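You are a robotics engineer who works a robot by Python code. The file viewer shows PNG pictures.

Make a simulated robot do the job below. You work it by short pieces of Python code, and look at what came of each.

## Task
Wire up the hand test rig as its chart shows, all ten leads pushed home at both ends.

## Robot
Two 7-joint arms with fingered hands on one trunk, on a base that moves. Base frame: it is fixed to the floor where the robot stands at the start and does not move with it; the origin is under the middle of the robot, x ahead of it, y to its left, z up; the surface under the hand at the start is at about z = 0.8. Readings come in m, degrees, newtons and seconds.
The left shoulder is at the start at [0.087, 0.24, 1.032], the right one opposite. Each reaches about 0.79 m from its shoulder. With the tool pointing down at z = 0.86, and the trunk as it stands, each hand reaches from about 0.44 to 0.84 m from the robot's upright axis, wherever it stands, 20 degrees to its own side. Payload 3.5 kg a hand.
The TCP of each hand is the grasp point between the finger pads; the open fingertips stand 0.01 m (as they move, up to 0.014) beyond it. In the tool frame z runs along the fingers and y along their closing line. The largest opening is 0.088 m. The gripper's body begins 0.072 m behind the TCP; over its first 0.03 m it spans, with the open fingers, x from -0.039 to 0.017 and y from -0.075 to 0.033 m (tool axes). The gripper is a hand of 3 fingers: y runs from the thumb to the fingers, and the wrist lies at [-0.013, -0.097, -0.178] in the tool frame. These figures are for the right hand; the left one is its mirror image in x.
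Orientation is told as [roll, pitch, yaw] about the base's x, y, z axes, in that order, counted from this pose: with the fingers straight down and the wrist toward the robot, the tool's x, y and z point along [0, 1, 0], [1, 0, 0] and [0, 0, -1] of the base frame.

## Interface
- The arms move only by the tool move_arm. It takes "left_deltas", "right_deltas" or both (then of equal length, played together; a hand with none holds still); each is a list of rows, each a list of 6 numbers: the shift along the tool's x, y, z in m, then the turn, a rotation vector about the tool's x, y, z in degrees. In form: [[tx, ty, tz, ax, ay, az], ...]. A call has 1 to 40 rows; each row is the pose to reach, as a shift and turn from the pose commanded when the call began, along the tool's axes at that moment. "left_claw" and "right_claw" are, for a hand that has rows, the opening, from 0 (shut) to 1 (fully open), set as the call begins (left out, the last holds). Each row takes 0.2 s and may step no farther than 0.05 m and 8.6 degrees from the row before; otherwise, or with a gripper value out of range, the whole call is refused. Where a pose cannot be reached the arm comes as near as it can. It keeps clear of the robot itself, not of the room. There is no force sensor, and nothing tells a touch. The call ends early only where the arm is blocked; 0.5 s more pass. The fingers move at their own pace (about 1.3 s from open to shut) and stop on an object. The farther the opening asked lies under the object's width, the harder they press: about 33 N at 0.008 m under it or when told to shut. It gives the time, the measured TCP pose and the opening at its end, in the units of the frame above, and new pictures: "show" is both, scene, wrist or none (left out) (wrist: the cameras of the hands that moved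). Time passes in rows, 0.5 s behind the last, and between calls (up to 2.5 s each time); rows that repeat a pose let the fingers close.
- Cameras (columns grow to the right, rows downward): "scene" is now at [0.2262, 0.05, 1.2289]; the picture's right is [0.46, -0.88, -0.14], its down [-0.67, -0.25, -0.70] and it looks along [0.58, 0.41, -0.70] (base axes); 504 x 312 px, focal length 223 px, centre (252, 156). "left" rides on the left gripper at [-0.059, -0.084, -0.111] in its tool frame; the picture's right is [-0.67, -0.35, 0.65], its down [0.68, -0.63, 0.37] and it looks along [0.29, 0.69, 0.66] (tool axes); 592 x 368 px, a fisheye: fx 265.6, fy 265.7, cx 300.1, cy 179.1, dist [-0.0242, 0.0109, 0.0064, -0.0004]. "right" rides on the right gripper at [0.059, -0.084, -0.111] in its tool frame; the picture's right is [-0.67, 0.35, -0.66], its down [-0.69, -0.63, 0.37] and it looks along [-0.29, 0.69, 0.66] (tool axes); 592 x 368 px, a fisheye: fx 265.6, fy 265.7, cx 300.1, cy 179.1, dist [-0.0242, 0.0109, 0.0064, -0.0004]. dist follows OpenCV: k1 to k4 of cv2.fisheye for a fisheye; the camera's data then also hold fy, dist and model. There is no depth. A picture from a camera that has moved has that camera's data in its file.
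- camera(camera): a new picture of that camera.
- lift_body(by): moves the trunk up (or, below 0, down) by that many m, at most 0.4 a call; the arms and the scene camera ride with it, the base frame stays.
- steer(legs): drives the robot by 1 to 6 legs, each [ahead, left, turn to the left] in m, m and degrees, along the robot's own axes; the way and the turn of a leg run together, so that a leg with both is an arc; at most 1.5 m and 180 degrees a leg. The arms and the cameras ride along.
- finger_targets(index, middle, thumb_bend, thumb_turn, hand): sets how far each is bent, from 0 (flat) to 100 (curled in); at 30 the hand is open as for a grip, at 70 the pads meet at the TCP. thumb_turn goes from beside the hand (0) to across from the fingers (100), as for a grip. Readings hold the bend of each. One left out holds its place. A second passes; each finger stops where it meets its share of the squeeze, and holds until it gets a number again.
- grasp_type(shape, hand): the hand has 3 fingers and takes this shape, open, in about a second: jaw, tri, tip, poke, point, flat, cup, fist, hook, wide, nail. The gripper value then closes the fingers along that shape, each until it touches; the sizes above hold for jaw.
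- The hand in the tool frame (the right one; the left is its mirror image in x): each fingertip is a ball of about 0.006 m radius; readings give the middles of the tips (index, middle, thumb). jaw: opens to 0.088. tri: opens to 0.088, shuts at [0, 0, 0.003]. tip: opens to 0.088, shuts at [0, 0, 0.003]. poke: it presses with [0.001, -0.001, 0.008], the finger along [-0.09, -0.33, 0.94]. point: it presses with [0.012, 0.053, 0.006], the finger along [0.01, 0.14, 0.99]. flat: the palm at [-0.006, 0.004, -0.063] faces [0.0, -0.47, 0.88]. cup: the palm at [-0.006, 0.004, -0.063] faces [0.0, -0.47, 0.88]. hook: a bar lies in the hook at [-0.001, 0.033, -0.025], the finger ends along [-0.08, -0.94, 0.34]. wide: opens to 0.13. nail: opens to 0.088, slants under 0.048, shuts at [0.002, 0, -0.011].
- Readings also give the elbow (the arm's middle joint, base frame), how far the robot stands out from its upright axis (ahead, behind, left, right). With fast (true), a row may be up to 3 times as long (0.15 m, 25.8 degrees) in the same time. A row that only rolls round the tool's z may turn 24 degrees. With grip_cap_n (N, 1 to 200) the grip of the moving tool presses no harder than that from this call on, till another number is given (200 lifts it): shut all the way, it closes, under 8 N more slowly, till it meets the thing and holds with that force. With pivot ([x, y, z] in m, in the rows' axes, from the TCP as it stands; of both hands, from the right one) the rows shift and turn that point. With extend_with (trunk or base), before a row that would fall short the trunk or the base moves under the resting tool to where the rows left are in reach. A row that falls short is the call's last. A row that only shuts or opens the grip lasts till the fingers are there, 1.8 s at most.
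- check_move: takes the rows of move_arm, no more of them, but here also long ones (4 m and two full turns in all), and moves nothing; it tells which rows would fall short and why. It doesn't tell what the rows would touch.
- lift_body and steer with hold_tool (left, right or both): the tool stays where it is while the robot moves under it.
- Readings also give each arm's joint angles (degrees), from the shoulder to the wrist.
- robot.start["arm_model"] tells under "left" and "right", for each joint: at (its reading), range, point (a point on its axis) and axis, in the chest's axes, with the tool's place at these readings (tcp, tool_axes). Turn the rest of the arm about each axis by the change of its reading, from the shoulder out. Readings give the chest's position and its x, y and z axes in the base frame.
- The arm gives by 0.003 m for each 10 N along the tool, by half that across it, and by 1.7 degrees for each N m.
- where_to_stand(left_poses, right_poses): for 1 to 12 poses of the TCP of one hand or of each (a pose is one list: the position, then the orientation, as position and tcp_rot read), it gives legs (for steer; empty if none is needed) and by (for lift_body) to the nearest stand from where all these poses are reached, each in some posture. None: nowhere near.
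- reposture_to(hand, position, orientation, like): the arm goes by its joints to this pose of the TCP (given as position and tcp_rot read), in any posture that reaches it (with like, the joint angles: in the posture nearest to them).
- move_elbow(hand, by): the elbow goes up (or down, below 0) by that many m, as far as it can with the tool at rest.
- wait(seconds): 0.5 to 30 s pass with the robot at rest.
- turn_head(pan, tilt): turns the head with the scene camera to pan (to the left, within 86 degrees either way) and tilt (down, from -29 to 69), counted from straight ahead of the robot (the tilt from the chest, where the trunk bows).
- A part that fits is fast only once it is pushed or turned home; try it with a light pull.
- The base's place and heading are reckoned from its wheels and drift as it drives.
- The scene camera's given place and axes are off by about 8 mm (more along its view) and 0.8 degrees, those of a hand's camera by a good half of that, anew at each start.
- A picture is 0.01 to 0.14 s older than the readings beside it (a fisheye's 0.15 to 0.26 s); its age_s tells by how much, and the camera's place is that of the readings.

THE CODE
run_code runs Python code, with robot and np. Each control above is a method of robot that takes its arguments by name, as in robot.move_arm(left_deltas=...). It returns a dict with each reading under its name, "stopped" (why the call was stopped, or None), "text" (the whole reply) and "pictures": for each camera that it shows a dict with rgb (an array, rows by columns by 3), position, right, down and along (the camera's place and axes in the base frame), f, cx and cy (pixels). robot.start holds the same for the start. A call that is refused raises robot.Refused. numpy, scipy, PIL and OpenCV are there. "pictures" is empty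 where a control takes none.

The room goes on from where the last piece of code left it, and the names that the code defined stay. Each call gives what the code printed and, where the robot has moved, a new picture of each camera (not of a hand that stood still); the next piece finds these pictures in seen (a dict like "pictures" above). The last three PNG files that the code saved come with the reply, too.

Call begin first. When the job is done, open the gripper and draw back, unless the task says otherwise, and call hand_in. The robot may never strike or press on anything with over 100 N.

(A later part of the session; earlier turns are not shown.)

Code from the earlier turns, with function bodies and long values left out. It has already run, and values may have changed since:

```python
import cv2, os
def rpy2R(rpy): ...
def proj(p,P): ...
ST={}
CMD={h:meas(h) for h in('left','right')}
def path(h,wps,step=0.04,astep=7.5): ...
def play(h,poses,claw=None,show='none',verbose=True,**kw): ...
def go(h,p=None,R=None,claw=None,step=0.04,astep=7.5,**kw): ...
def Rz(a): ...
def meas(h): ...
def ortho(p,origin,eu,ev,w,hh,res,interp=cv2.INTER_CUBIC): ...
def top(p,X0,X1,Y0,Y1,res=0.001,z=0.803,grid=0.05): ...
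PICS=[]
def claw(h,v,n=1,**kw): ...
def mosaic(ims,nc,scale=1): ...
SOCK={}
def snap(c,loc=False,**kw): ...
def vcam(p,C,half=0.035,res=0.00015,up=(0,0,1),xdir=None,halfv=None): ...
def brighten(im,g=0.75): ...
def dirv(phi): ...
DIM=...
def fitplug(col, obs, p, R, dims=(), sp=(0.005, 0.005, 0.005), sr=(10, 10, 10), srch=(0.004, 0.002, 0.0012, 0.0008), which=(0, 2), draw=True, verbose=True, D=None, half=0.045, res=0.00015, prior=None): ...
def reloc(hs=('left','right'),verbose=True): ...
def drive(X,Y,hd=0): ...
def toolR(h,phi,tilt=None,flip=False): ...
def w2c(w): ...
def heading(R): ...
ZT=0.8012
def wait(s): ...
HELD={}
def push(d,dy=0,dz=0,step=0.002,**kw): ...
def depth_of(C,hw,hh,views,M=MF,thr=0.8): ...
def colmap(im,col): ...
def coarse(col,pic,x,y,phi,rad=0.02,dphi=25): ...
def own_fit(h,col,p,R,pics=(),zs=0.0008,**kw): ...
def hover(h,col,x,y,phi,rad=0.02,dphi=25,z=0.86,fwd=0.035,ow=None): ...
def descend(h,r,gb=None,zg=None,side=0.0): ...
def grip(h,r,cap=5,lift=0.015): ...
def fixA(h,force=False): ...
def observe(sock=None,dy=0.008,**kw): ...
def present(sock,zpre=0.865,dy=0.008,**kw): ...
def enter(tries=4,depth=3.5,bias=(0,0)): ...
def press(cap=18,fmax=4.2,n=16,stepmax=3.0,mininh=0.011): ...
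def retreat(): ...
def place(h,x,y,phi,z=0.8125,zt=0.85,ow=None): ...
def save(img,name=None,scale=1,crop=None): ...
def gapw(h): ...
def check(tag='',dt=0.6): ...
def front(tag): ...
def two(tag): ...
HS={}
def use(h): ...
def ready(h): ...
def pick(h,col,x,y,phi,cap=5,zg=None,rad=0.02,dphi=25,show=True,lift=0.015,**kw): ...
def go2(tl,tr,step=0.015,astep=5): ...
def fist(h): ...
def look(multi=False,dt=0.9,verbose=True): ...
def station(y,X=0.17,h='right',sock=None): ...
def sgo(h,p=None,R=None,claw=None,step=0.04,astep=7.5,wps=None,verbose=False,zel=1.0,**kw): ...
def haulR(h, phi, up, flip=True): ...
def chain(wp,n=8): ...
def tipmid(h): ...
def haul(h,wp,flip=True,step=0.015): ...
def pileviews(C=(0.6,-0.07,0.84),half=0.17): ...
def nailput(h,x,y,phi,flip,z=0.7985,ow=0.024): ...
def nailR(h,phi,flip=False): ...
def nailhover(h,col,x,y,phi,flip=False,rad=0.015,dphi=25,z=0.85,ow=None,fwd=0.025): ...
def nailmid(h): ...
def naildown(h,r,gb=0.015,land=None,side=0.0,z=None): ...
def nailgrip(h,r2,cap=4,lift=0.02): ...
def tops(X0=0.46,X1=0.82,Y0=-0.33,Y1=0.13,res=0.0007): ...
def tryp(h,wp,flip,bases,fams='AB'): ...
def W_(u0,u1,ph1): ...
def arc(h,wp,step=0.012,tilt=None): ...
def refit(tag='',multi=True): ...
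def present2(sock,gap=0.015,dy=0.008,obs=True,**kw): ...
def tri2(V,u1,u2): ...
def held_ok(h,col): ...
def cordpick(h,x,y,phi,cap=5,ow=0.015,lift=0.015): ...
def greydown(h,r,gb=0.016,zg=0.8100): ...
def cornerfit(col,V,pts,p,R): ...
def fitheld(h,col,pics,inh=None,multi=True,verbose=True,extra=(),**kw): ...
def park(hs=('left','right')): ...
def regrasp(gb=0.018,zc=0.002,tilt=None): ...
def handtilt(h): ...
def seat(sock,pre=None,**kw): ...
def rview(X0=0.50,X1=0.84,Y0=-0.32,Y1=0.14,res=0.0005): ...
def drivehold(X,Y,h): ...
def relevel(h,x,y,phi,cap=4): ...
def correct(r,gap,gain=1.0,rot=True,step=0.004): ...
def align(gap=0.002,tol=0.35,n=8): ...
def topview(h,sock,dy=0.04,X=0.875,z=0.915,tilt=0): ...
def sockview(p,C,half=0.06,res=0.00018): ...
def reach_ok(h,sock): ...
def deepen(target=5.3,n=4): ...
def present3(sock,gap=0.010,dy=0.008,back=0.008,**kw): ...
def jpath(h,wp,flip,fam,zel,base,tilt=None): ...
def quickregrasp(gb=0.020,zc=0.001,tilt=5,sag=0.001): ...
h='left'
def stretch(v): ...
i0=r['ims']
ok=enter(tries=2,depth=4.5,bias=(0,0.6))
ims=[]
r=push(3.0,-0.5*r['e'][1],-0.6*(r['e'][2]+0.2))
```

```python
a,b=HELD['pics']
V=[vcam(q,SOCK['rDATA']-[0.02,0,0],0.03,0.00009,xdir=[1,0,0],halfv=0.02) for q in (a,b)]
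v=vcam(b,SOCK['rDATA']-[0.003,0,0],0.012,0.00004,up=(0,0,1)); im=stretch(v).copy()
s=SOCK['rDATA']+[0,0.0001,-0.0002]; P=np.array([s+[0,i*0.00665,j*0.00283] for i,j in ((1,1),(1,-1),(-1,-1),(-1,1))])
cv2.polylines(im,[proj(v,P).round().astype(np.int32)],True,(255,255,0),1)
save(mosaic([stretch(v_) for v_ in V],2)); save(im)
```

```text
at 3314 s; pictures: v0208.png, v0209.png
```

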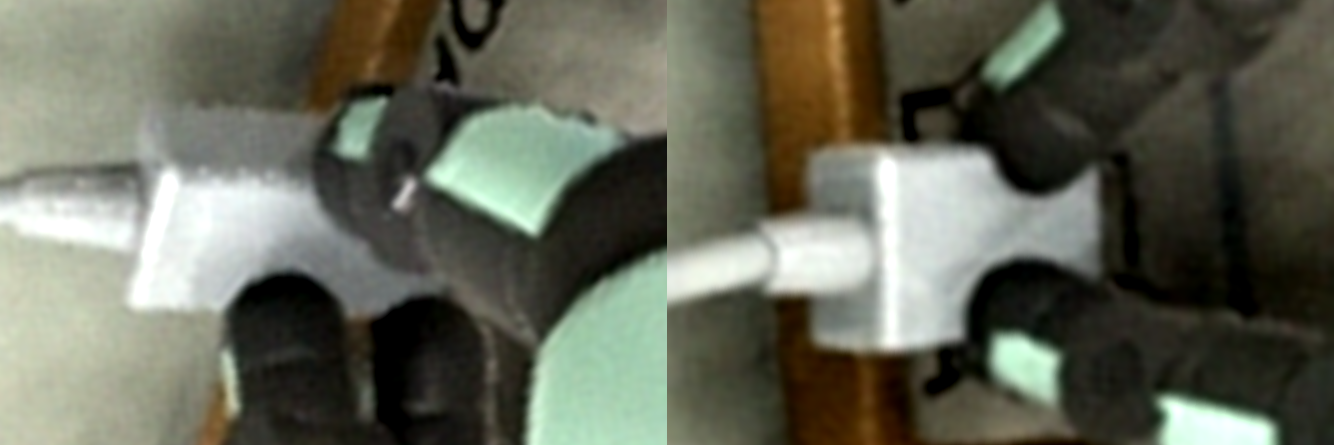

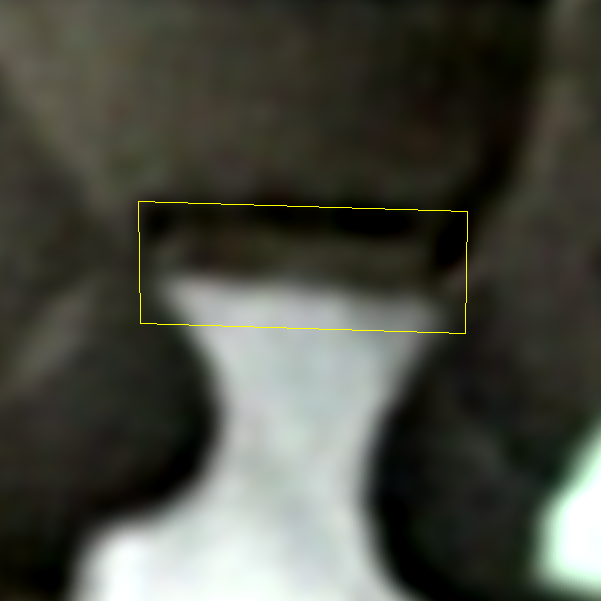

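```python
p0=CMD[h][0].copy()
play(h,path(h,[(p0+[-0.012,0,-0.002],None),(p0+[-0.035,0,-0.012],toolR(h,5)),([0.78,0.166,0.8165],toolR(h,15))],0.008,5),verbose=False)
print(ST['left_gripper_width']); a0=snap(h)
claw(h,w2c(0.028),n=3,verbose=False); wait(0.5); go(h,[0.795,0.172,0.852],toolR(h,20),step=0.01,verbose=False); wait(0.8); a=snap(h); HELD.clear()
save(mosaic([a0['rgb'],a['rgb']],2)); save(brighten(top(a,0.72,0.84,0.11,0.23,res=0.00017,z=0.8107,grid=0.01)))
```

```text
0.0045
at 3321 s; pictures: scene, left, v0210.png, v0211.png
```

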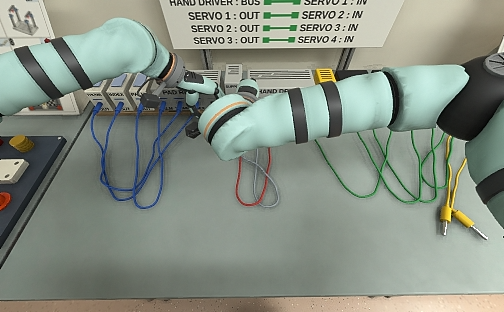

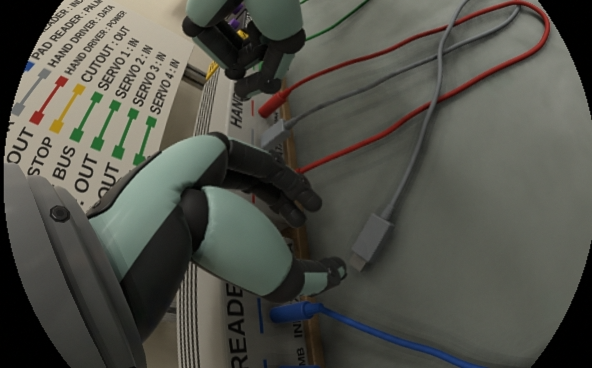

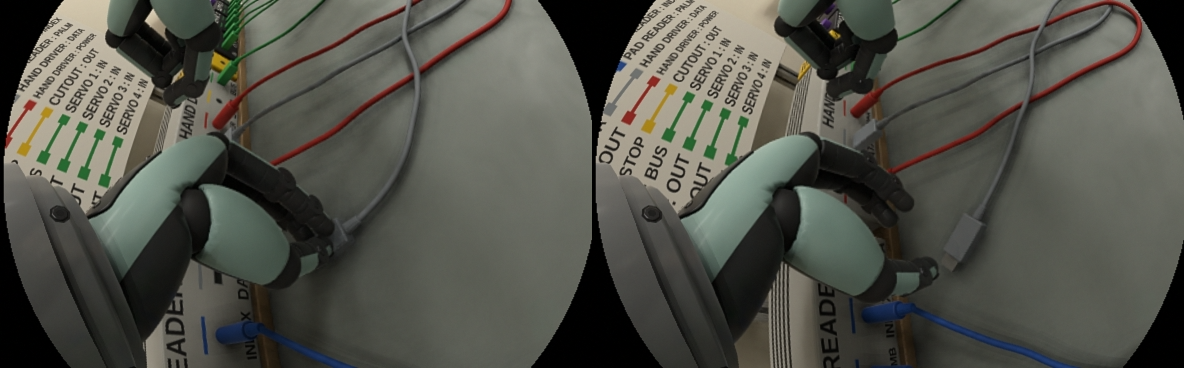

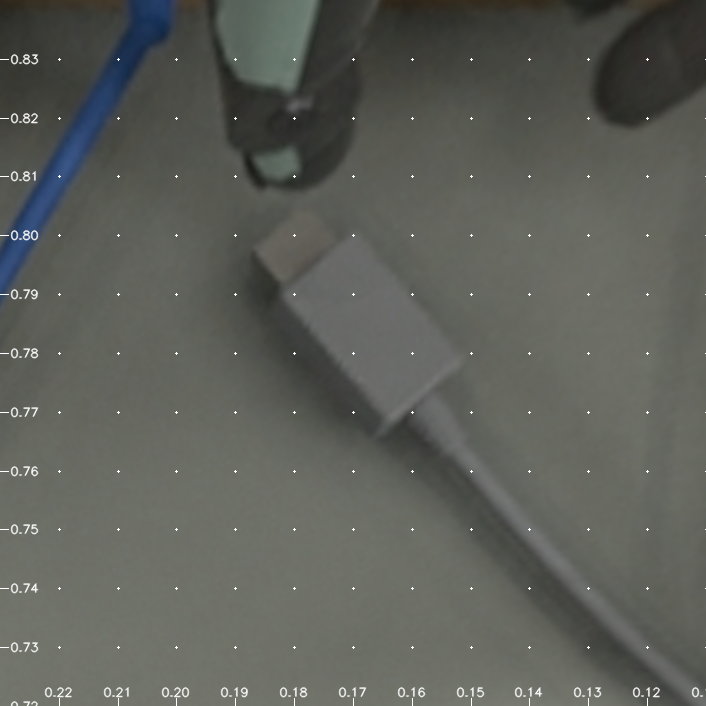

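```python
sgo('right',wps=[(CMD['right'][0]+[-0.04,-0.05,0.04],None)])
phi=38; sgo(h,np.array([0.783,0.167,0.85])+dirv(phi)*0.02,toolR(h,phi),claw=w2c(0.026)); wait(0.9)
r=own_fit(h,'grey',[0.795,0.176,0.806],Rz(phi),srch=(0.002,0.0012,0.001),sr=(3,3,4),zs=0.0004)
r2=greydown(h,r,gb=0.0175); z=meas(h)[0][2]; print(z)
go(h,CMD[h][0]+[0,0,0.8100-z],None,verbose=False); wait(0.5); print(meas(h)[0],CMD[h][0])
f=grip(h,r2,cap=4,lift=0.008); HS[h]=dict(HELD); held_ok(h,'grey')
save(mosaic(r['ims']+r2['ims']+f['ims'],2))
```

```text
fit grey p [0.7959 0.1761 0.806 ] ypr [39.4  0.9 -0.1] sd mm [0.27 0.17 0.36] deg [2.46 2.   1.05] inl [84] of [102] {}
fit grey p [0.7965 0.1763 0.8061] ypr [38.9  1.2 -0.6] sd mm [0.4  0.21 0.37] deg [1.98 1.43 0.91] inl [70] of [76] {}
xy error mm [2.  0.6 0. ]
0.8117999999999992
[0.7826 0.1652 0.8101] [0.784  0.1655 0.8082]
w 0.0119 [[-0.0072, 0.013, 0.0033], [0.0067, 0.0124, 0.0038], [-0.0001, -0.0134, 0.0031]] inh [17.  -0.6  5.2] ypr [41.3  2.3 -1.1] inl [67] [72]
gap 26.1
at 3333 s; pictures: scene, right, left, v0212.png
```

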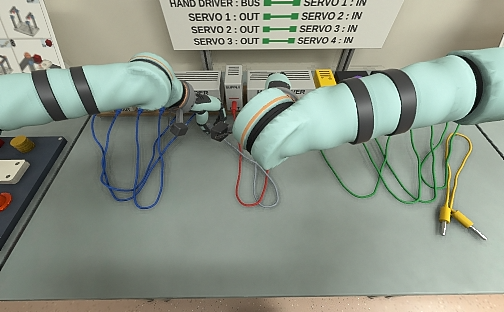

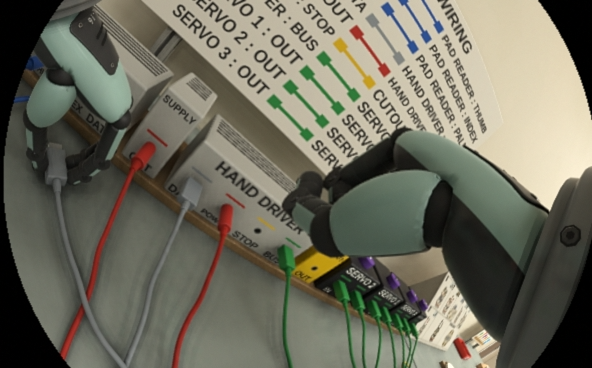

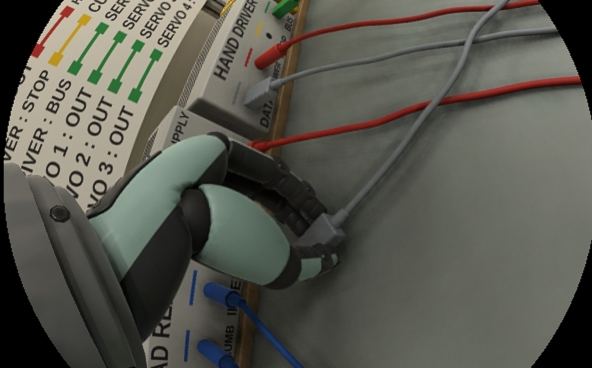

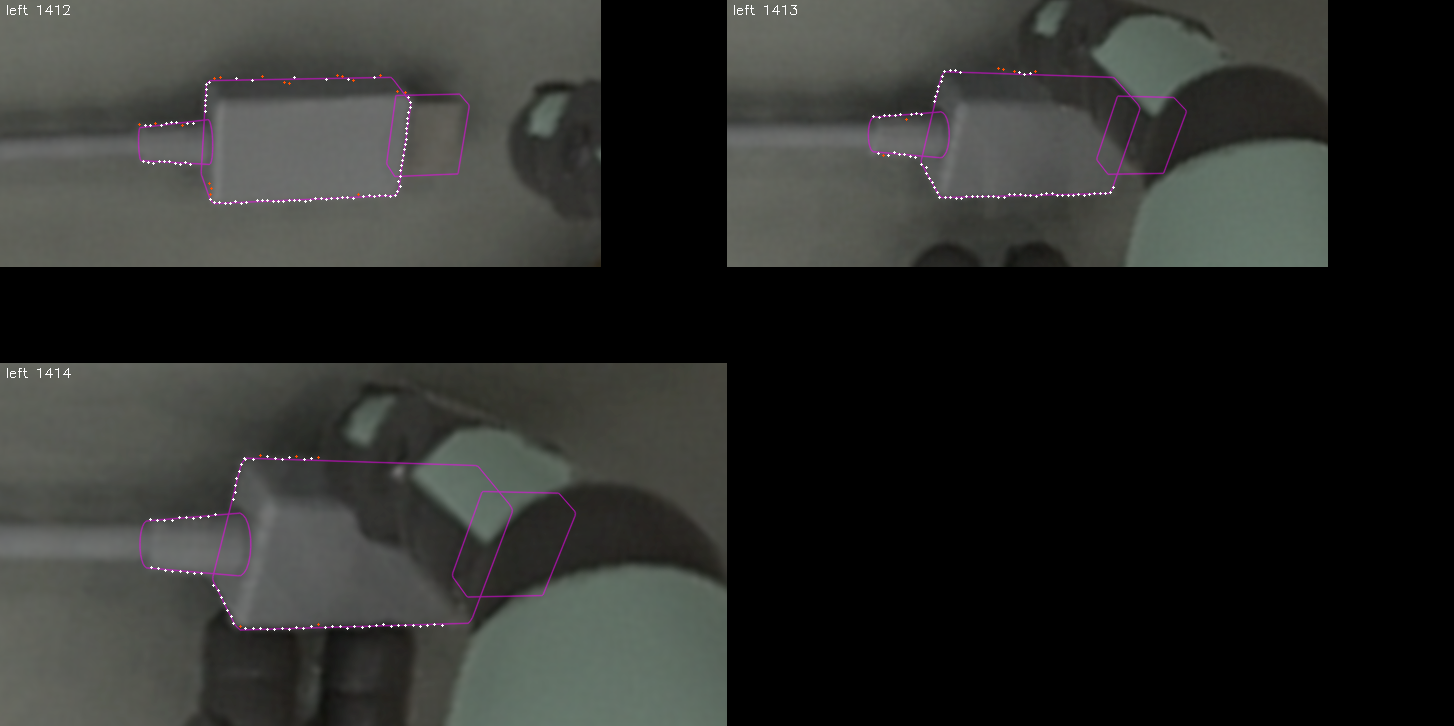

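```python
DIM['grey']['Lt']=0.0095; SOCK['rDATA']=SOCK['rDATA']+[0,0.00005,-0.0002]
arc(h,[(0.785,0.168,0.84,20),(0.803,0.1643,0.845,0)],step=0.01); held_ok(h,'grey')
HELD['sock']='rDATA'; observe('rDATA',dy=0.008); r=look(multi=True); i0=r['ims']
correct(r,0.005); r=look(); ok=align(gap=0.002,tol=0.3); r=HELD['r']; print(ok,handtilt(h))
def slotview(sock,w=0.00665,hh=0.00283):
    b=HELD['pics'][1]; v=vcam(b,SOCK[sock]-[0.003,0,0],0.012,0.00004,up=(0,0,1)); im=stretch(v).copy()
    P=np.array([SOCK[sock]+[0,i*w,j*hh] for i,j in ((1,1),(1,-1),(-1,-1),(-1,1))])
    cv2.polylines(im,[proj(v,P).round().astype(np.int32)],True,(255,255,0),1); return im
save(mosaic(i0+r['ims'],2)); save(slotview('rDATA'))
```

```text
gap 26.1
tip [-20.38   0.12   2.59] ypr [ 4.2 -1.7 -2. ] gap 29.8 inh [18.  -0.2  5.5] hand-cmd [-1.1 -0.8  2.3] inl [38, 60] [48, 86] loc 25 51 w 0.0126
tip [-5.64 -1.57 -0.31] ypr [-0.9  0.6  4. ] gap 15.1 inh [16.9  0.1  5. ] hand-cmd [-0.7 -2.   1.7] inl [38, 65] [50, 78] loc 21 47 w 0.0148
tip [-0.26  0.2   0.69] ypr [ 0.4 -3.  -0.5] gap 9.8 inh [17.6  0.1  4.2] hand-cmd [ 0.4 -1.8  1. ] inl [53, 56] [63, 85] loc 18 47 w 0.0149
tip [-3.13 -0.19 -0.89] ypr [-1.6  1.6 -0.9] gap 12.6 inh [17.6  0.2  5.4] hand-cmd [-0.7 -1.6  1.3] inl [39, 61] [54, 74] loc 19 49 w 0.0136
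tip [-2.78 -0.25 -0.92] ypr [-0.1  1.2  1. ] gap 12.3 inh [17.1  0.   5.4] hand-cmd [-1.  -1.9  0.9] inl [33, 64] [51, 76] loc 21 49 w 0.0136
tip [-1.21  1.02  0.05] ypr [ 1.8 -0.8 -2.4] gap 10.7 inh [17.2 -0.6  5.3] hand-cmd [-0.3 -1.7  1.1] inl [40, 63] [58, 75] loc 22 48 w 0.0127
tip [-2.34 -0.38 -0.12] ypr [-0.9  1.5  0.2] gap 11.8 inh [17.3 -0.1  5.8] hand-cmd [-0.7 -1.9  1.7] inl [42, 54] [51, 70] loc 22 49 w 0.0116
tip [-2.4   0.48  0.17] ypr [-0.1 -0.8 -0.7] gap 11.9 inh [17.  -0.2  5.5] hand-cmd [-0.8 -1.3  1.4] inl [43, 58] [55, 73] loc 21 48 w 0.0115
tip [-1.27 -0.6   1.18] ypr [-0.3 -2.6 -0.9] gap 10.8 inh [17.3  0.   5.2] hand-cmd [-0.4 -1.8  2. ] inl [42, 64] [58, 75] loc 22 47 w 0.0115
tip [-1.37  0.2  -0.13] ypr [1.9 0.  1.1] gap 10.9 inh [17.6  0.1  5.7] hand-cmd [-0.  -1.6  1.9] inl [38, 54] [46, 73] loc 20 50 w 0.0119
True 0.8303304412649197
at 3353 s; pictures: scene, right, left, v0213.png, v0214.png
```

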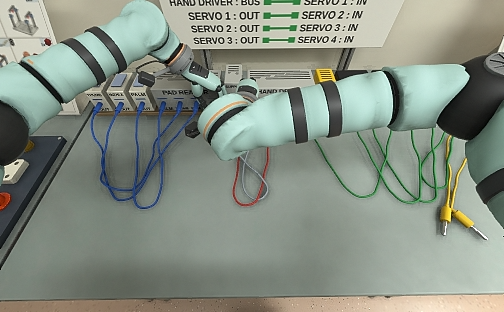

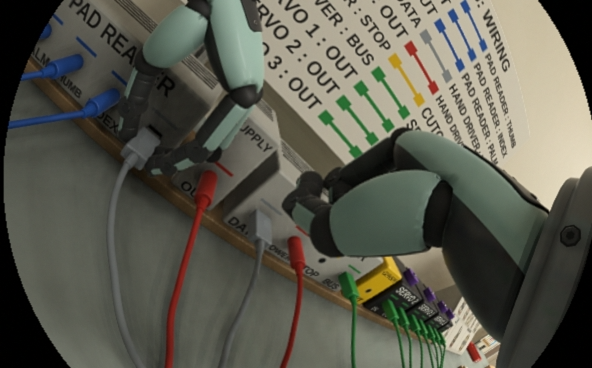

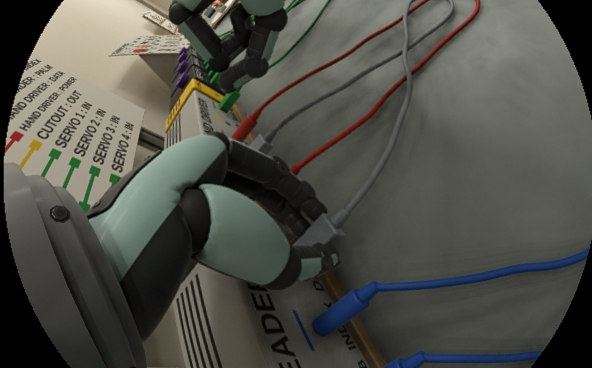

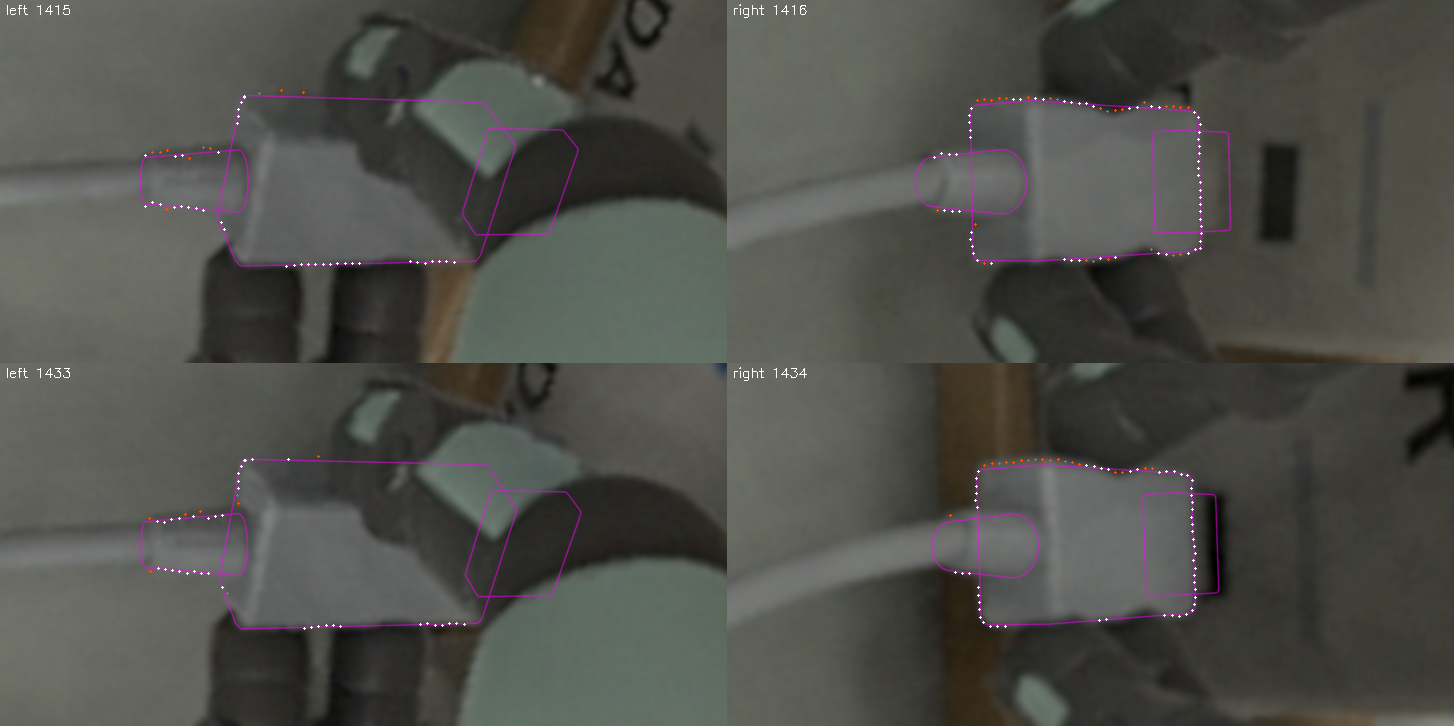

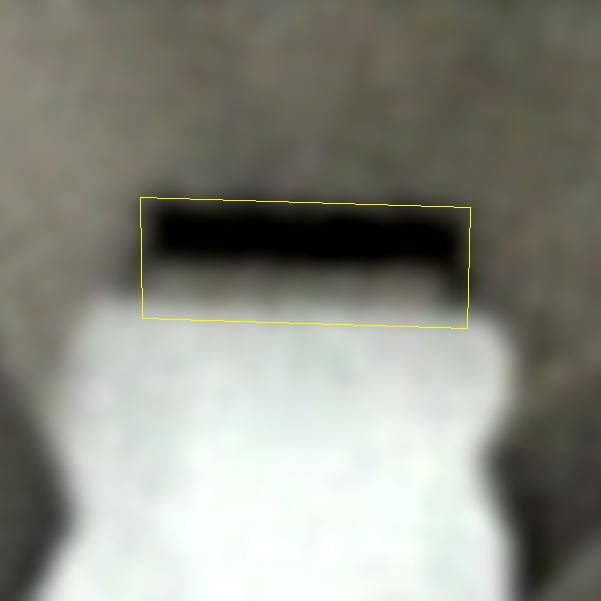

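```python
claw(h,0,n=3,grip_cap_n=7,verbose=False); r=push(0.5,-0.5,0.3); i0=slotview('rDATA'); HELD['b0']=(r['T'][0]-CMD[h][0])[0]*1e3
save(mosaic([i0],1))
```

```text
tip [-1.75 -0.22  0.67] ypr [ 0.8 -0.9  1.7] gap 11.2 inh [17.3  0.4  5. ] hand-cmd [-0.6 -1.1  1.6] inl [43, 60] [56, 76] loc 20 48 w 0.0126
at 3355 s; pictures: scene, v0215.png
```

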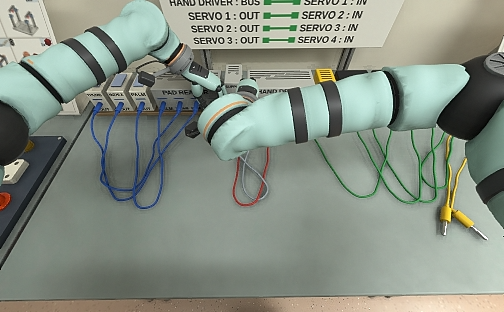

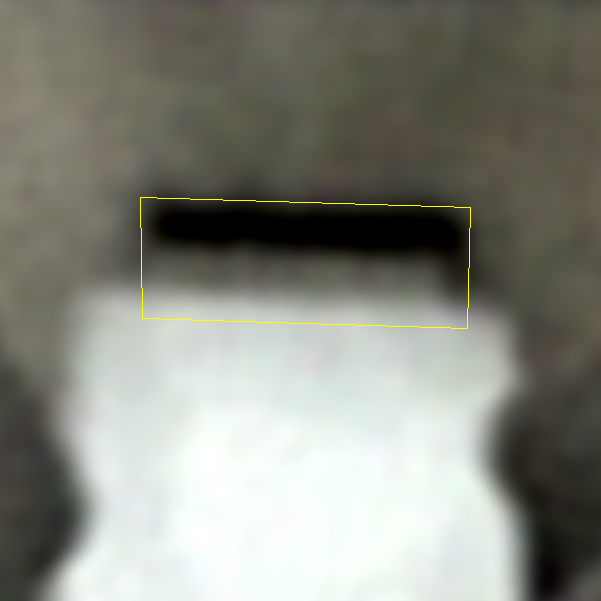

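```python
r=push(4.0,-0.3,0); i0=slotview('rDATA')
if abs(r['inh'][0][0])>0.0155: r=push(2.5,0,0)
save(mosaic([i0,slotview('rDATA')],2)); save(mosaic(r['ims'],2))
```

```text
tip [ 0.52 -0.41  1.45] ypr [ 1.5 -1.7  2.6] gap 9.0 inh [16.8  0.1  4.6] hand-cmd [-1.8 -1.4  1.8] inl [35, 60] [52, 77] loc 20 48 w 0.0126
tip [ 1.71 -0.14  1.38] ypr [1.9 0.1 2. ] gap 7.8 inh [15.8  0.1  4.8] hand-cmd [-2.2 -1.3  2.3] inl [37, 55] [50, 75] loc 22 49 w 0.014
at 3358 s; pictures: scene, left, v0216.png, v0217.png
```

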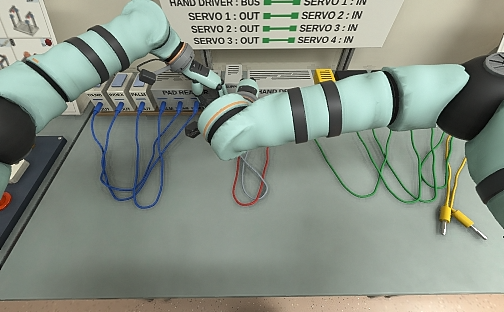

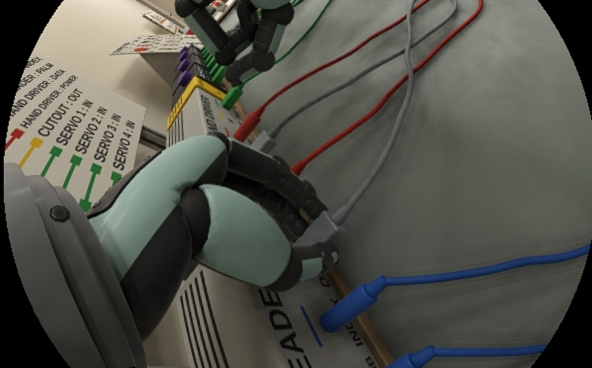

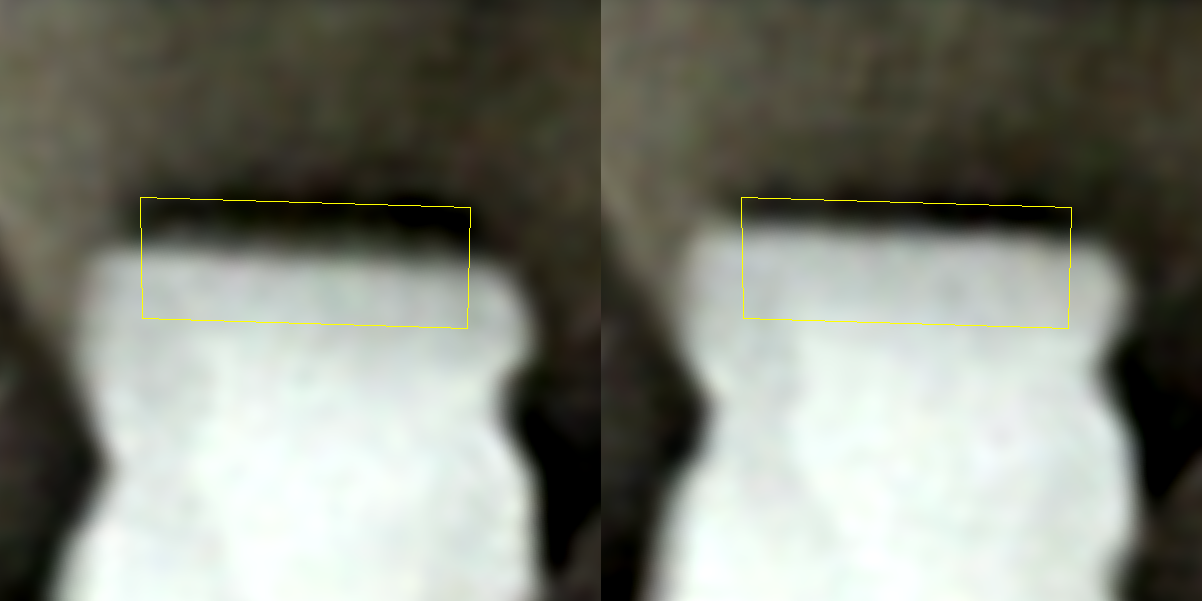

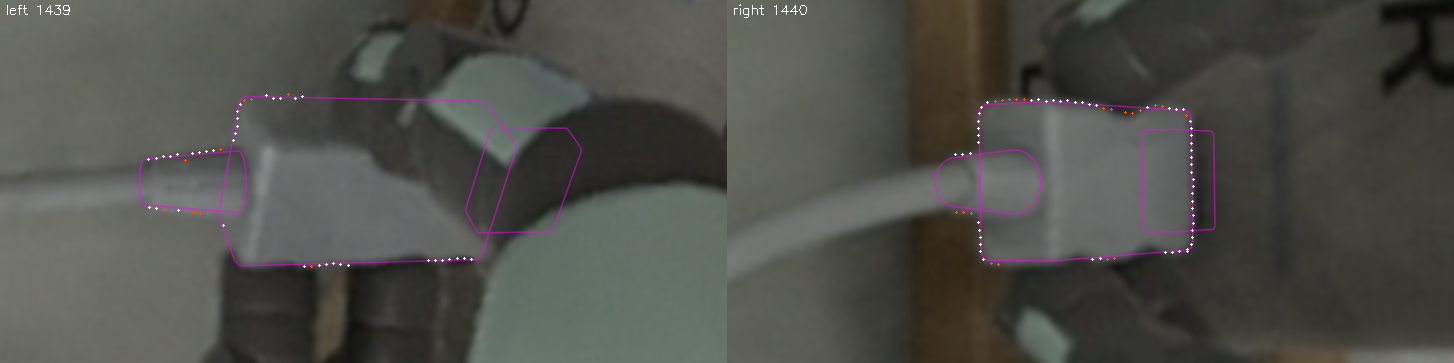

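```python
claw(h,0,n=3,grip_cap_n=13,verbose=False); r=push(1.5,0.2,-0.6)
if abs(r['inh'][0][0])>0.014 and r['inh'][0][2]<0.0065: r=push(2.0,0,-0.2)
save(mosaic(r['ims'],2))
```

```text
tip [3.15 0.12 1.04] ypr [ 1.2 -0.3  1.2] gap 6.3 inh [16.   0.1  4.7] hand-cmd [-2.4 -1.1  2.4] inl [42, 53] [53, 72] loc 21 50 w 0.0121
tip [3.66 0.13 1.  ] ypr [ 3.2 -0.6  1.3] gap 5.8 inh [15.4 -0.4  4.7] hand-cmd [-3.3 -1.9  2.5] inl [37, 53] [48, 69] loc 22 50 w 0.0121
at 3362 s; pictures: scene, v0218.png
```

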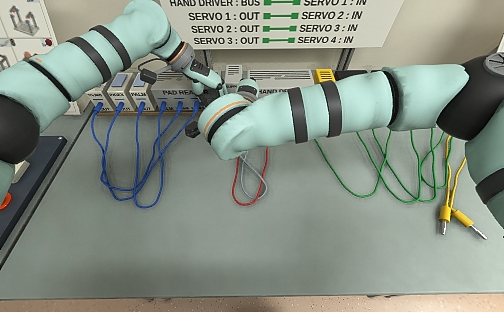

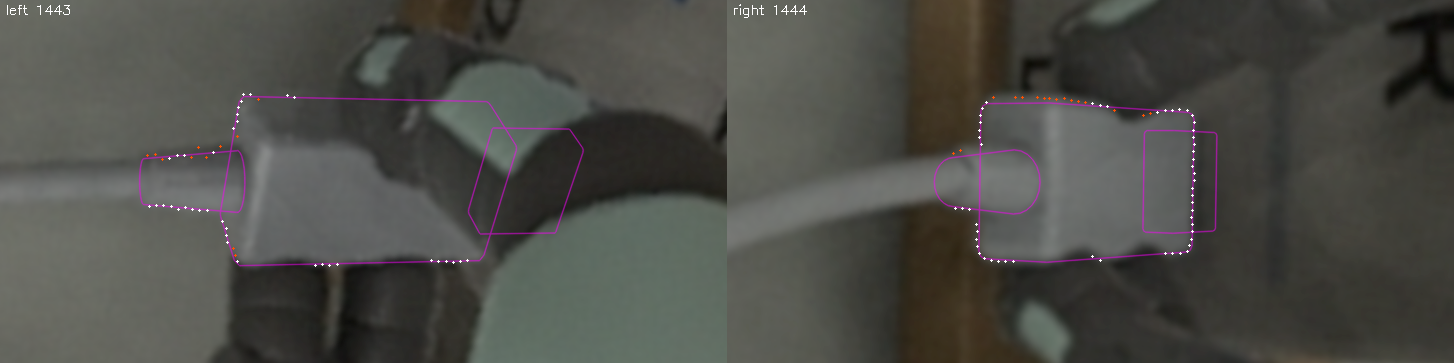

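```python
go(h,CMD[h][0]-[0.002,0,0],None,verbose=False); r=look()
r=quickregrasp(gb=0.020,zc=0.0025,tilt=8,sag=0.0005); save(mosaic(r['ims'],2))
```

```text
tip [3.69 0.11 1.04] ypr [ 2.4 -1.2  1.4] gap 5.8 inh [16.  -0.1  4.6] hand-cmd [-1.8 -1.6  2.3] inl [40, 51] [51, 67] loc 21 49 w 0.0121
tip [ 3.64 -0.13  1.15] ypr [ 2.5 -1.9  2. ] gap 5.8 inh [20.6 -1.1  6.3] hand-cmd [-1.3 -1.5  2.6] inl [66, 67] [74, 94] loc 22 46 w 0.0235
grip point err [ 0.7 -0.2  1.6]
tip [3.46 0.2  1.22] ypr [ 6.8 -2.2  3. ] gap 6.0 inh [18.9 -0.5  4.3] hand-cmd [-0.3 -1.5  2.1] inl [46, 61] [55, 84] loc 21 48 w 0.0142
at 3369 s; pictures: scene, left, v0219.png
```

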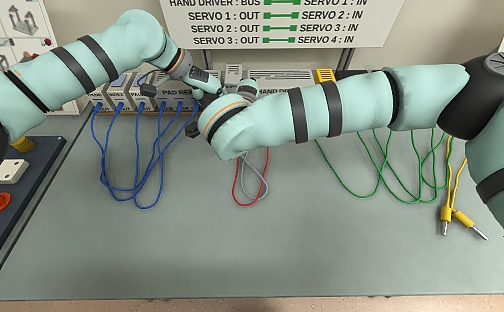

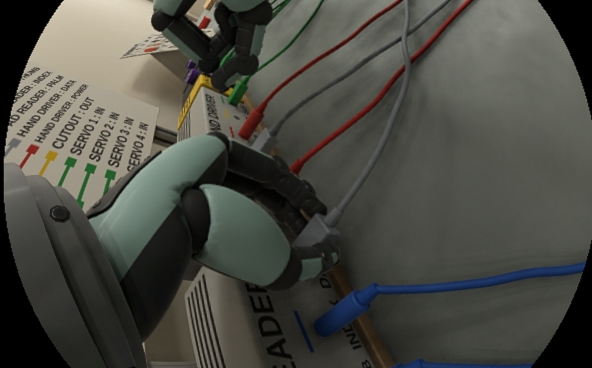

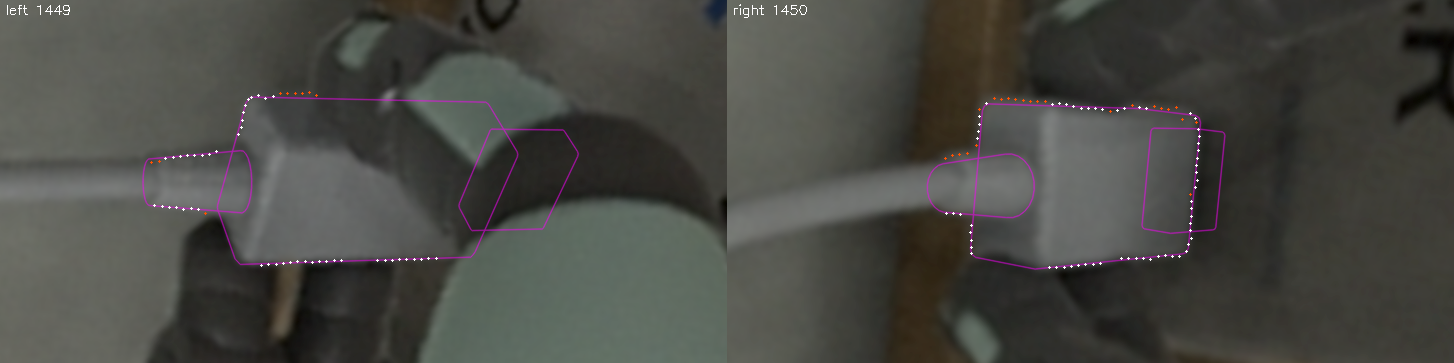

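```python
r=push(0,2.3,0.5); HELD['b0']=(r['T'][0]-CMD[h][0])[0]*1e3
g=press(cap=16,fmax=4.6); print('gap',g)
save(mosaic(HELD['r']['ims'],2))
```

```text
tip [3.15 0.55 1.61] ypr [ 4.  -2.2  4.1] gap 6.3 inh [19.1  0.4  4. ] hand-cmd [-0.8 -2.1  1.6] inl [49, 63] [56, 85] loc 20 47 w 0.0142
tip [2.78 0.05 1.31] ypr [ 2.5 -0.8  2.5] gap 6.7 inh [18.7  0.7  3.9] hand-cmd [-0.7 -2.   1.6] inl [36, 53] [50, 79] loc 21 48 w 0.0134
tip [ 2.78 -0.28  1.23] ypr [ 2.9 -0.1  3.6] gap 6.7 inh [17.7  1.   4.2] hand-cmd [-2.8 -2.6  1.9] inl [38, 55] [50, 76] loc 22 47 w 0.0129
tip [4.12 0.66 1.12] ypr [ 6.7 -0.7  2.8] gap 5.3 inh [16.5  0.3  4.4] hand-cmd [-3.2 -3.6  2. ] inl [45, 57] [53, 76] loc 22 50 w 0.0126
tip [7.65 0.64 1.23] ypr [3.4 0.4 2.6] gap 1.8 inh [17.   1.1  4.5] hand-cmd [-3.3 -3.   2.2] inl [51, 57] [61, 84] loc 23 49 w 0.0128
tip [8.   0.3  1.44] ypr [ 1.8 -1.1  1.3] gap 1.5 inh [15.6  1.6  3.8] hand-cmd [-4.5 -3.   1.8] inl [50, 51] [57, 77] loc 25 48 w 0.0129
tip [8.44 0.38 1.22] ypr [ 1.5 -0.8  0.4] gap 1.1 inh [14.8  1.8  4.4] hand-cmd [-5.3 -3.   2.2] inl [46, 61] [56, 77] loc 26 49 w 0.0127
tip [8.55 0.45 1.2 ] ypr [ 1.6 -0.8  0.6] gap 0.9 inh [13.6  1.7  4.6] hand-cmd [-5.3 -3.3  2.3] inl [53, 61] [64, 81] loc 24 49 w 0.0125
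bottomed, gap 0.95 defl 4.5
tip [8.76 0.28 1.08] ypr [ 1.1 -1.2  0.2] gap 0.7 inh [13.4  3.7  4.7] hand-cmd [-1.3 -1.4  2.3] inl [77, 73] [101, 93] loc 23 48 w 0.0247
gap 0.7405640877828912
at 3385 s; pictures: scene, left, v0220.png
```

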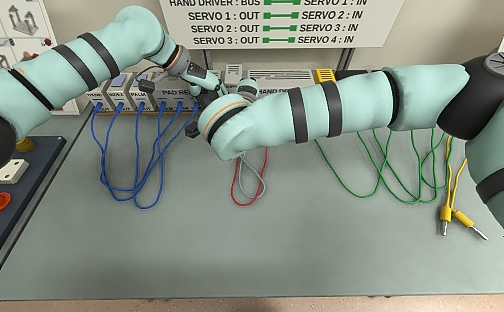

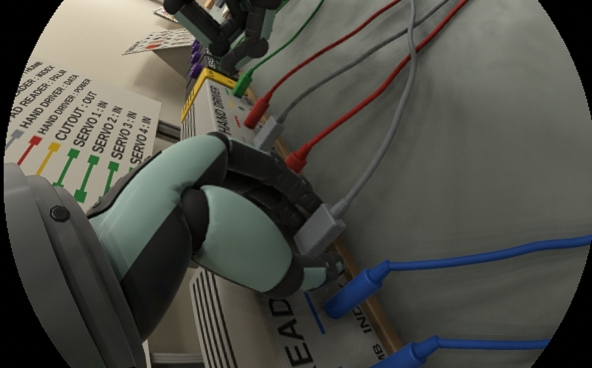

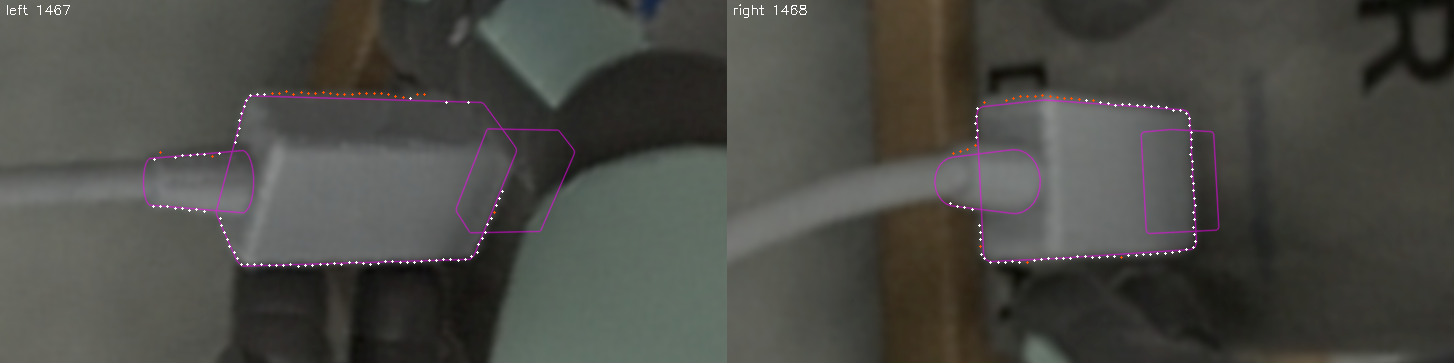

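```python
f=retreat(); HELD.clear(); HS.clear(); park()
wp=[(0.56,-0.31,0.85,150,0),(0.56,-0.31,0.811,150,0),(0.52,-0.26,0.83,130,0),(0.52,-0.15,0.86,95,0),(0.60,-0.05,0.85,62,0),(0.62,-0.045,0.812,62,0)]
tryp('right',wp,True,[(0.03,-0.12),(0.03,0.0),(0.0,0.05),(0.0,-0.05),(0.06,0.05)],fams='A')
```

```text
SEATED rDATA [-1.03 -0.06  0.84] [ 0.6 -0.8  0.9] [59, 82] [89, 95]
right flip True (0.03, -0.12) [('A', 1.02, 0.0, 15), ('A', 1.1, 0.0, 14), ('A', 1.18, 0.001, 1)]
right flip True (0.03, 0.0) [('A', 1.02, 0.0, 10), ('A', 1.1, 0.0, 9)]
right flip True (0.0, 0.05) [('A', 1.02, 0.0, 16), ('A', 1.1, 0.0, 7)]
right flip True (0.0, -0.05) [('A', 1.02, 0.0, 18), ('A', 1.1, 0.0, 18), ('A', 1.18, 0.0, 1)]
right flip True (0.06, 0.05) [('A', 1.02, 0.0, 3), ('A', 1.1, 0.0, 2)]
at 3393 s; pictures: scene, right, left
```

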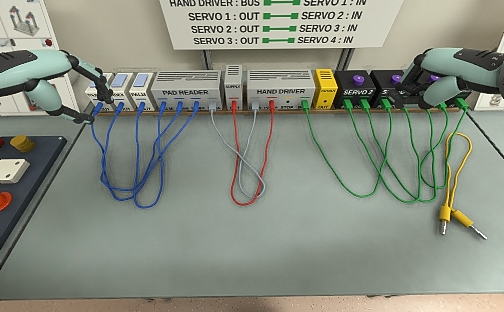

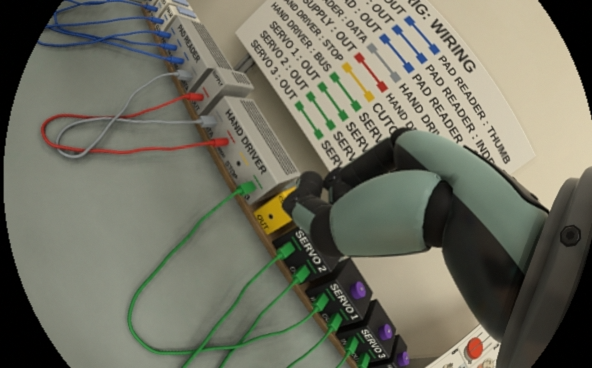

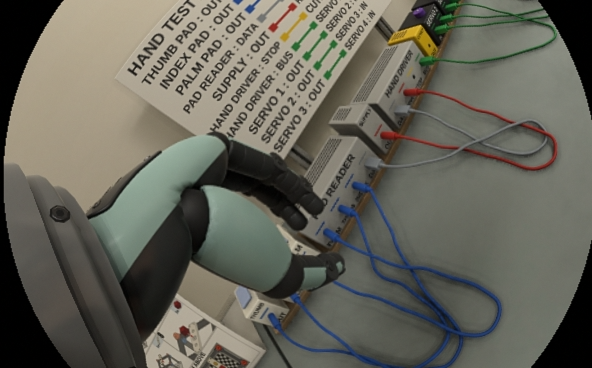

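```python
fist('left'); drive(0.0,-0.06,0); sgo('right',[0.62,-0.20,0.93],rpy2R([0,-22,0])); reloc(('right',))
h='right'; ready(h)
sgo(h,np.array([0.56,-0.31,0.86])+dirv(-30)*0.035,toolR(h,-30),claw=w2c(0.0215)); wait(0.9); a=snap(h)
x,y,phi,sc=coarse('yellow',a,0.56,-0.309,150,0.008,15); print(x,y,phi,sc)
r=own_fit(h,'yellow',np.array([x,y,ZT+0.0072])+dirv(phi)*0.015,Rz(phi))
rr=fitplug('yellow',[(r['pic'],None,None)],np.r_[r['p'][:2],ZT+0.0074],r['R'],dims=('W','L'),sp=(0.003,0.003,0.0002),srch=(0.0015,0.001))
save(mosaic(r['ims']+rr['ims'],2)); save(brighten(top(a,0.48,0.80,-0.50,-0.18,res=0.00035,z=0.808)))
```

```text
loc right 1471 n 43 / 43 face 14 med 0.04 d mm [-2.1 -3.7  0.1] deg [-0.06  0.04  0.03] sd [0.12 0.32 0.35]
reloc: base [ 0.0005 -0.0628 -0.4203] -> [-0.0016 -0.0667 -0.387 ]
0.5590744813703631 -0.3012447814172523 147 0.30498436076235363
fit yellow p [ 0.5454 -0.2961  0.8101] ypr [146.6   2.2  -0. ] sd mm [0.28 0.24 0.6 ] deg [0.01 1.25 0.8 ] inl [99] of [99] {}
fit yellow p [ 0.546  -0.2955  0.8086] ypr [147.5   0.6   0. ] sd mm [0.17 0.16 0.2 ] deg [0.01 2.24 1.37] inl [88] of [88] {'W': np.float64(14.94), 'L': np.float64(29.94)}
at 3406 s; pictures: scene, right, left, v0221.png, v0222.png
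```

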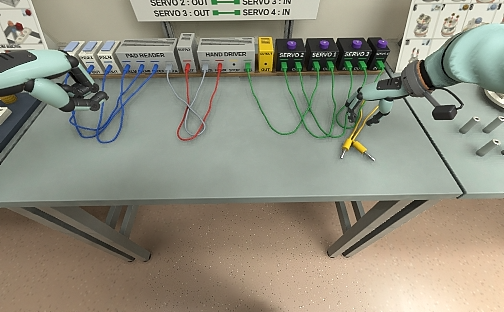

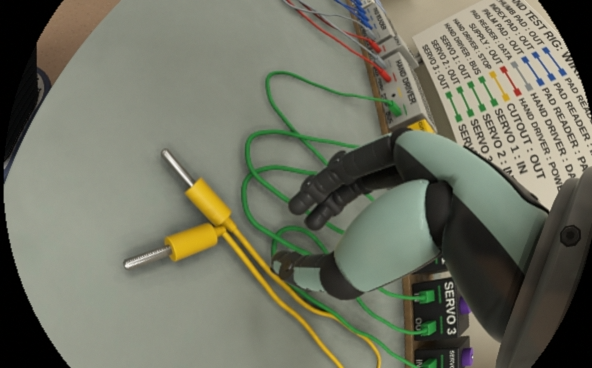

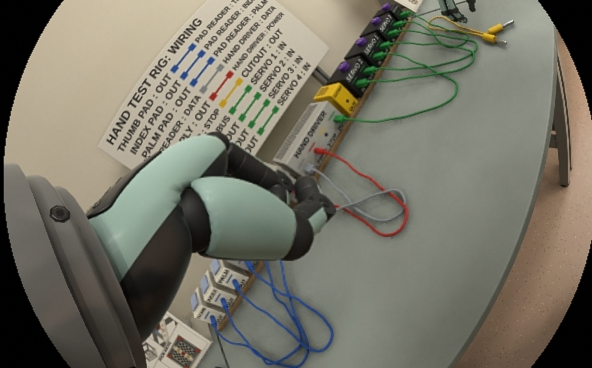

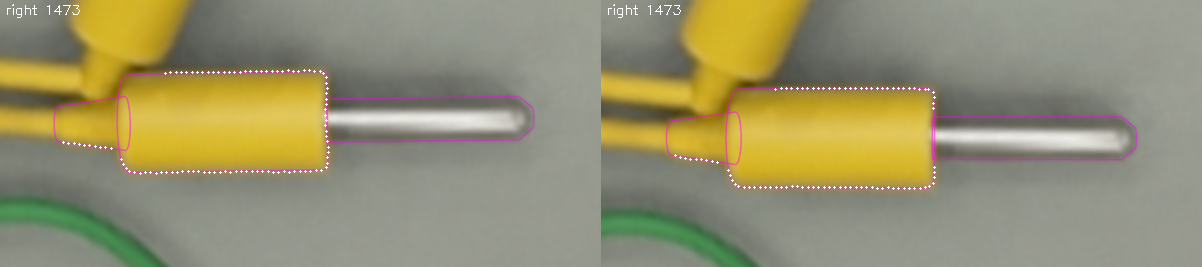

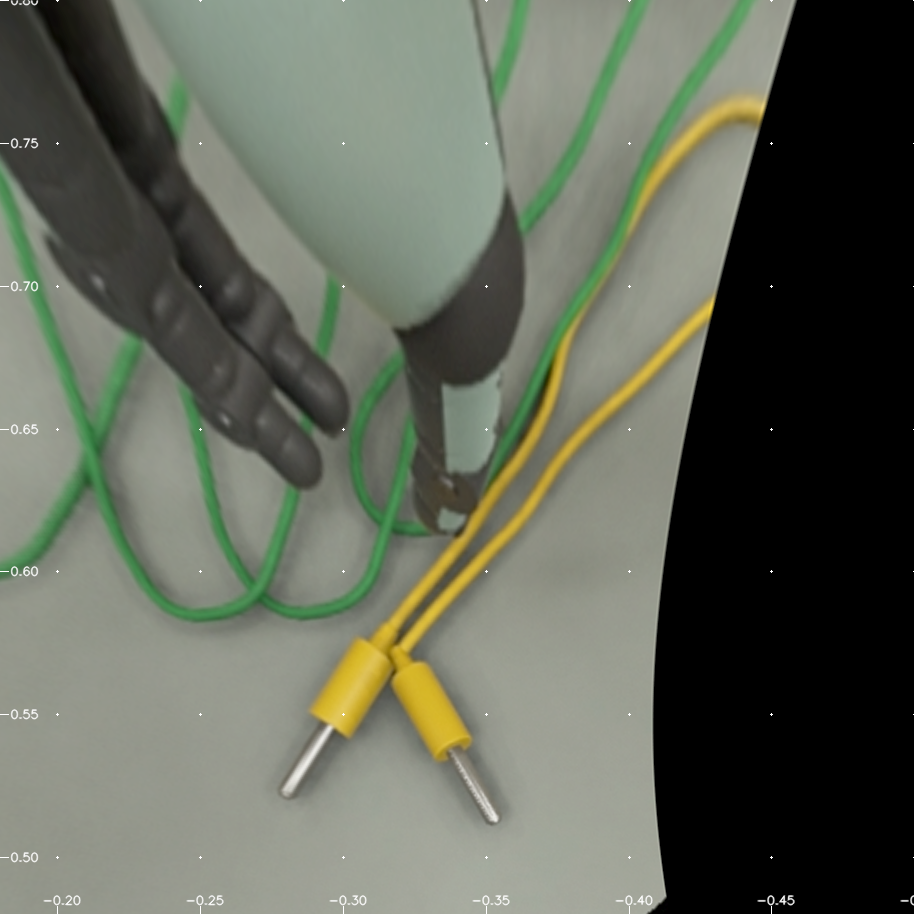

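```python
DIM['yellow'].update(W=0.015,H=0.015,L=0.030)
phi=heading(rr['R']); R=toolR(h,phi-180,tilt=0); gp=rr['p']-dirv(phi)*0.0115; gp[2]=0.8105
sgo(h,gp+[0,0,0.024],R,step=0.012); wait(0.8)
r2=own_fit(h,'yellow',rr['p'],rr['R'],srch=(0.002,0.0015,0.001),zs=0.0004); d=r2['p']-dirv(phi)*0.0115-r2['T'][0]; d[2]=0; print(d*1e3)
if np.linalg.norm(d)>0.005: d*=0
go(h,np.r_[(CMD[h][0]+0.8*d)[:2],0.8102],None,step=0.003,verbose=False); wait(0.5); print(meas(h)[0])
f=grip(h,r2,cap=4,lift=0.008); HS[h]=dict(HELD)
haul(h,[(0.525,-0.275,0.825,142,0),(0.49,-0.22,0.84,125,0)],flip=True,step=0.01); f1=refit(multi=False)
save(mosaic(f['ims']+f1['ims'],2)); save(tops(0.42,0.87,-0.52,0.10))
```

```text
fit yellow p [ 0.5454 -0.2965  0.8086] ypr [148.    0.4   0. ] sd mm [0.25 0.19 0.36] deg [0.01 2.29 1.56] inl [57] of [58] {}
[-0.3475 -2.3642  0.    ]
[ 0.5567 -0.2996  0.81  ]
w 0.0051 [[0.0073, 0.0098, 0.0045], [-0.0075, 0.01, 0.0034], [0.0005, -0.0131, 0.0034]] inh [11.1 -2.2  1.8] ypr [147.3  -0.7  -0.1] inl [40] [40]
w 0.0051 [[0.0073, 0.0098, 0.0045], [-0.0075, 0.01, 0.0034], [0.0005, -0.0131, 0.0034]] [92.4, 78.4, -79.1, 129.5, 77.7, -58.2, 64.4]
 w 0.0051 centre [-4.4 -1.6  2.9] axis [1.   0.03 0.  ] ypr [123.5   0.4   0.2] [36] [36]
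at 3419 s; pictures: scene, right, v0223.png, v0224.png
```

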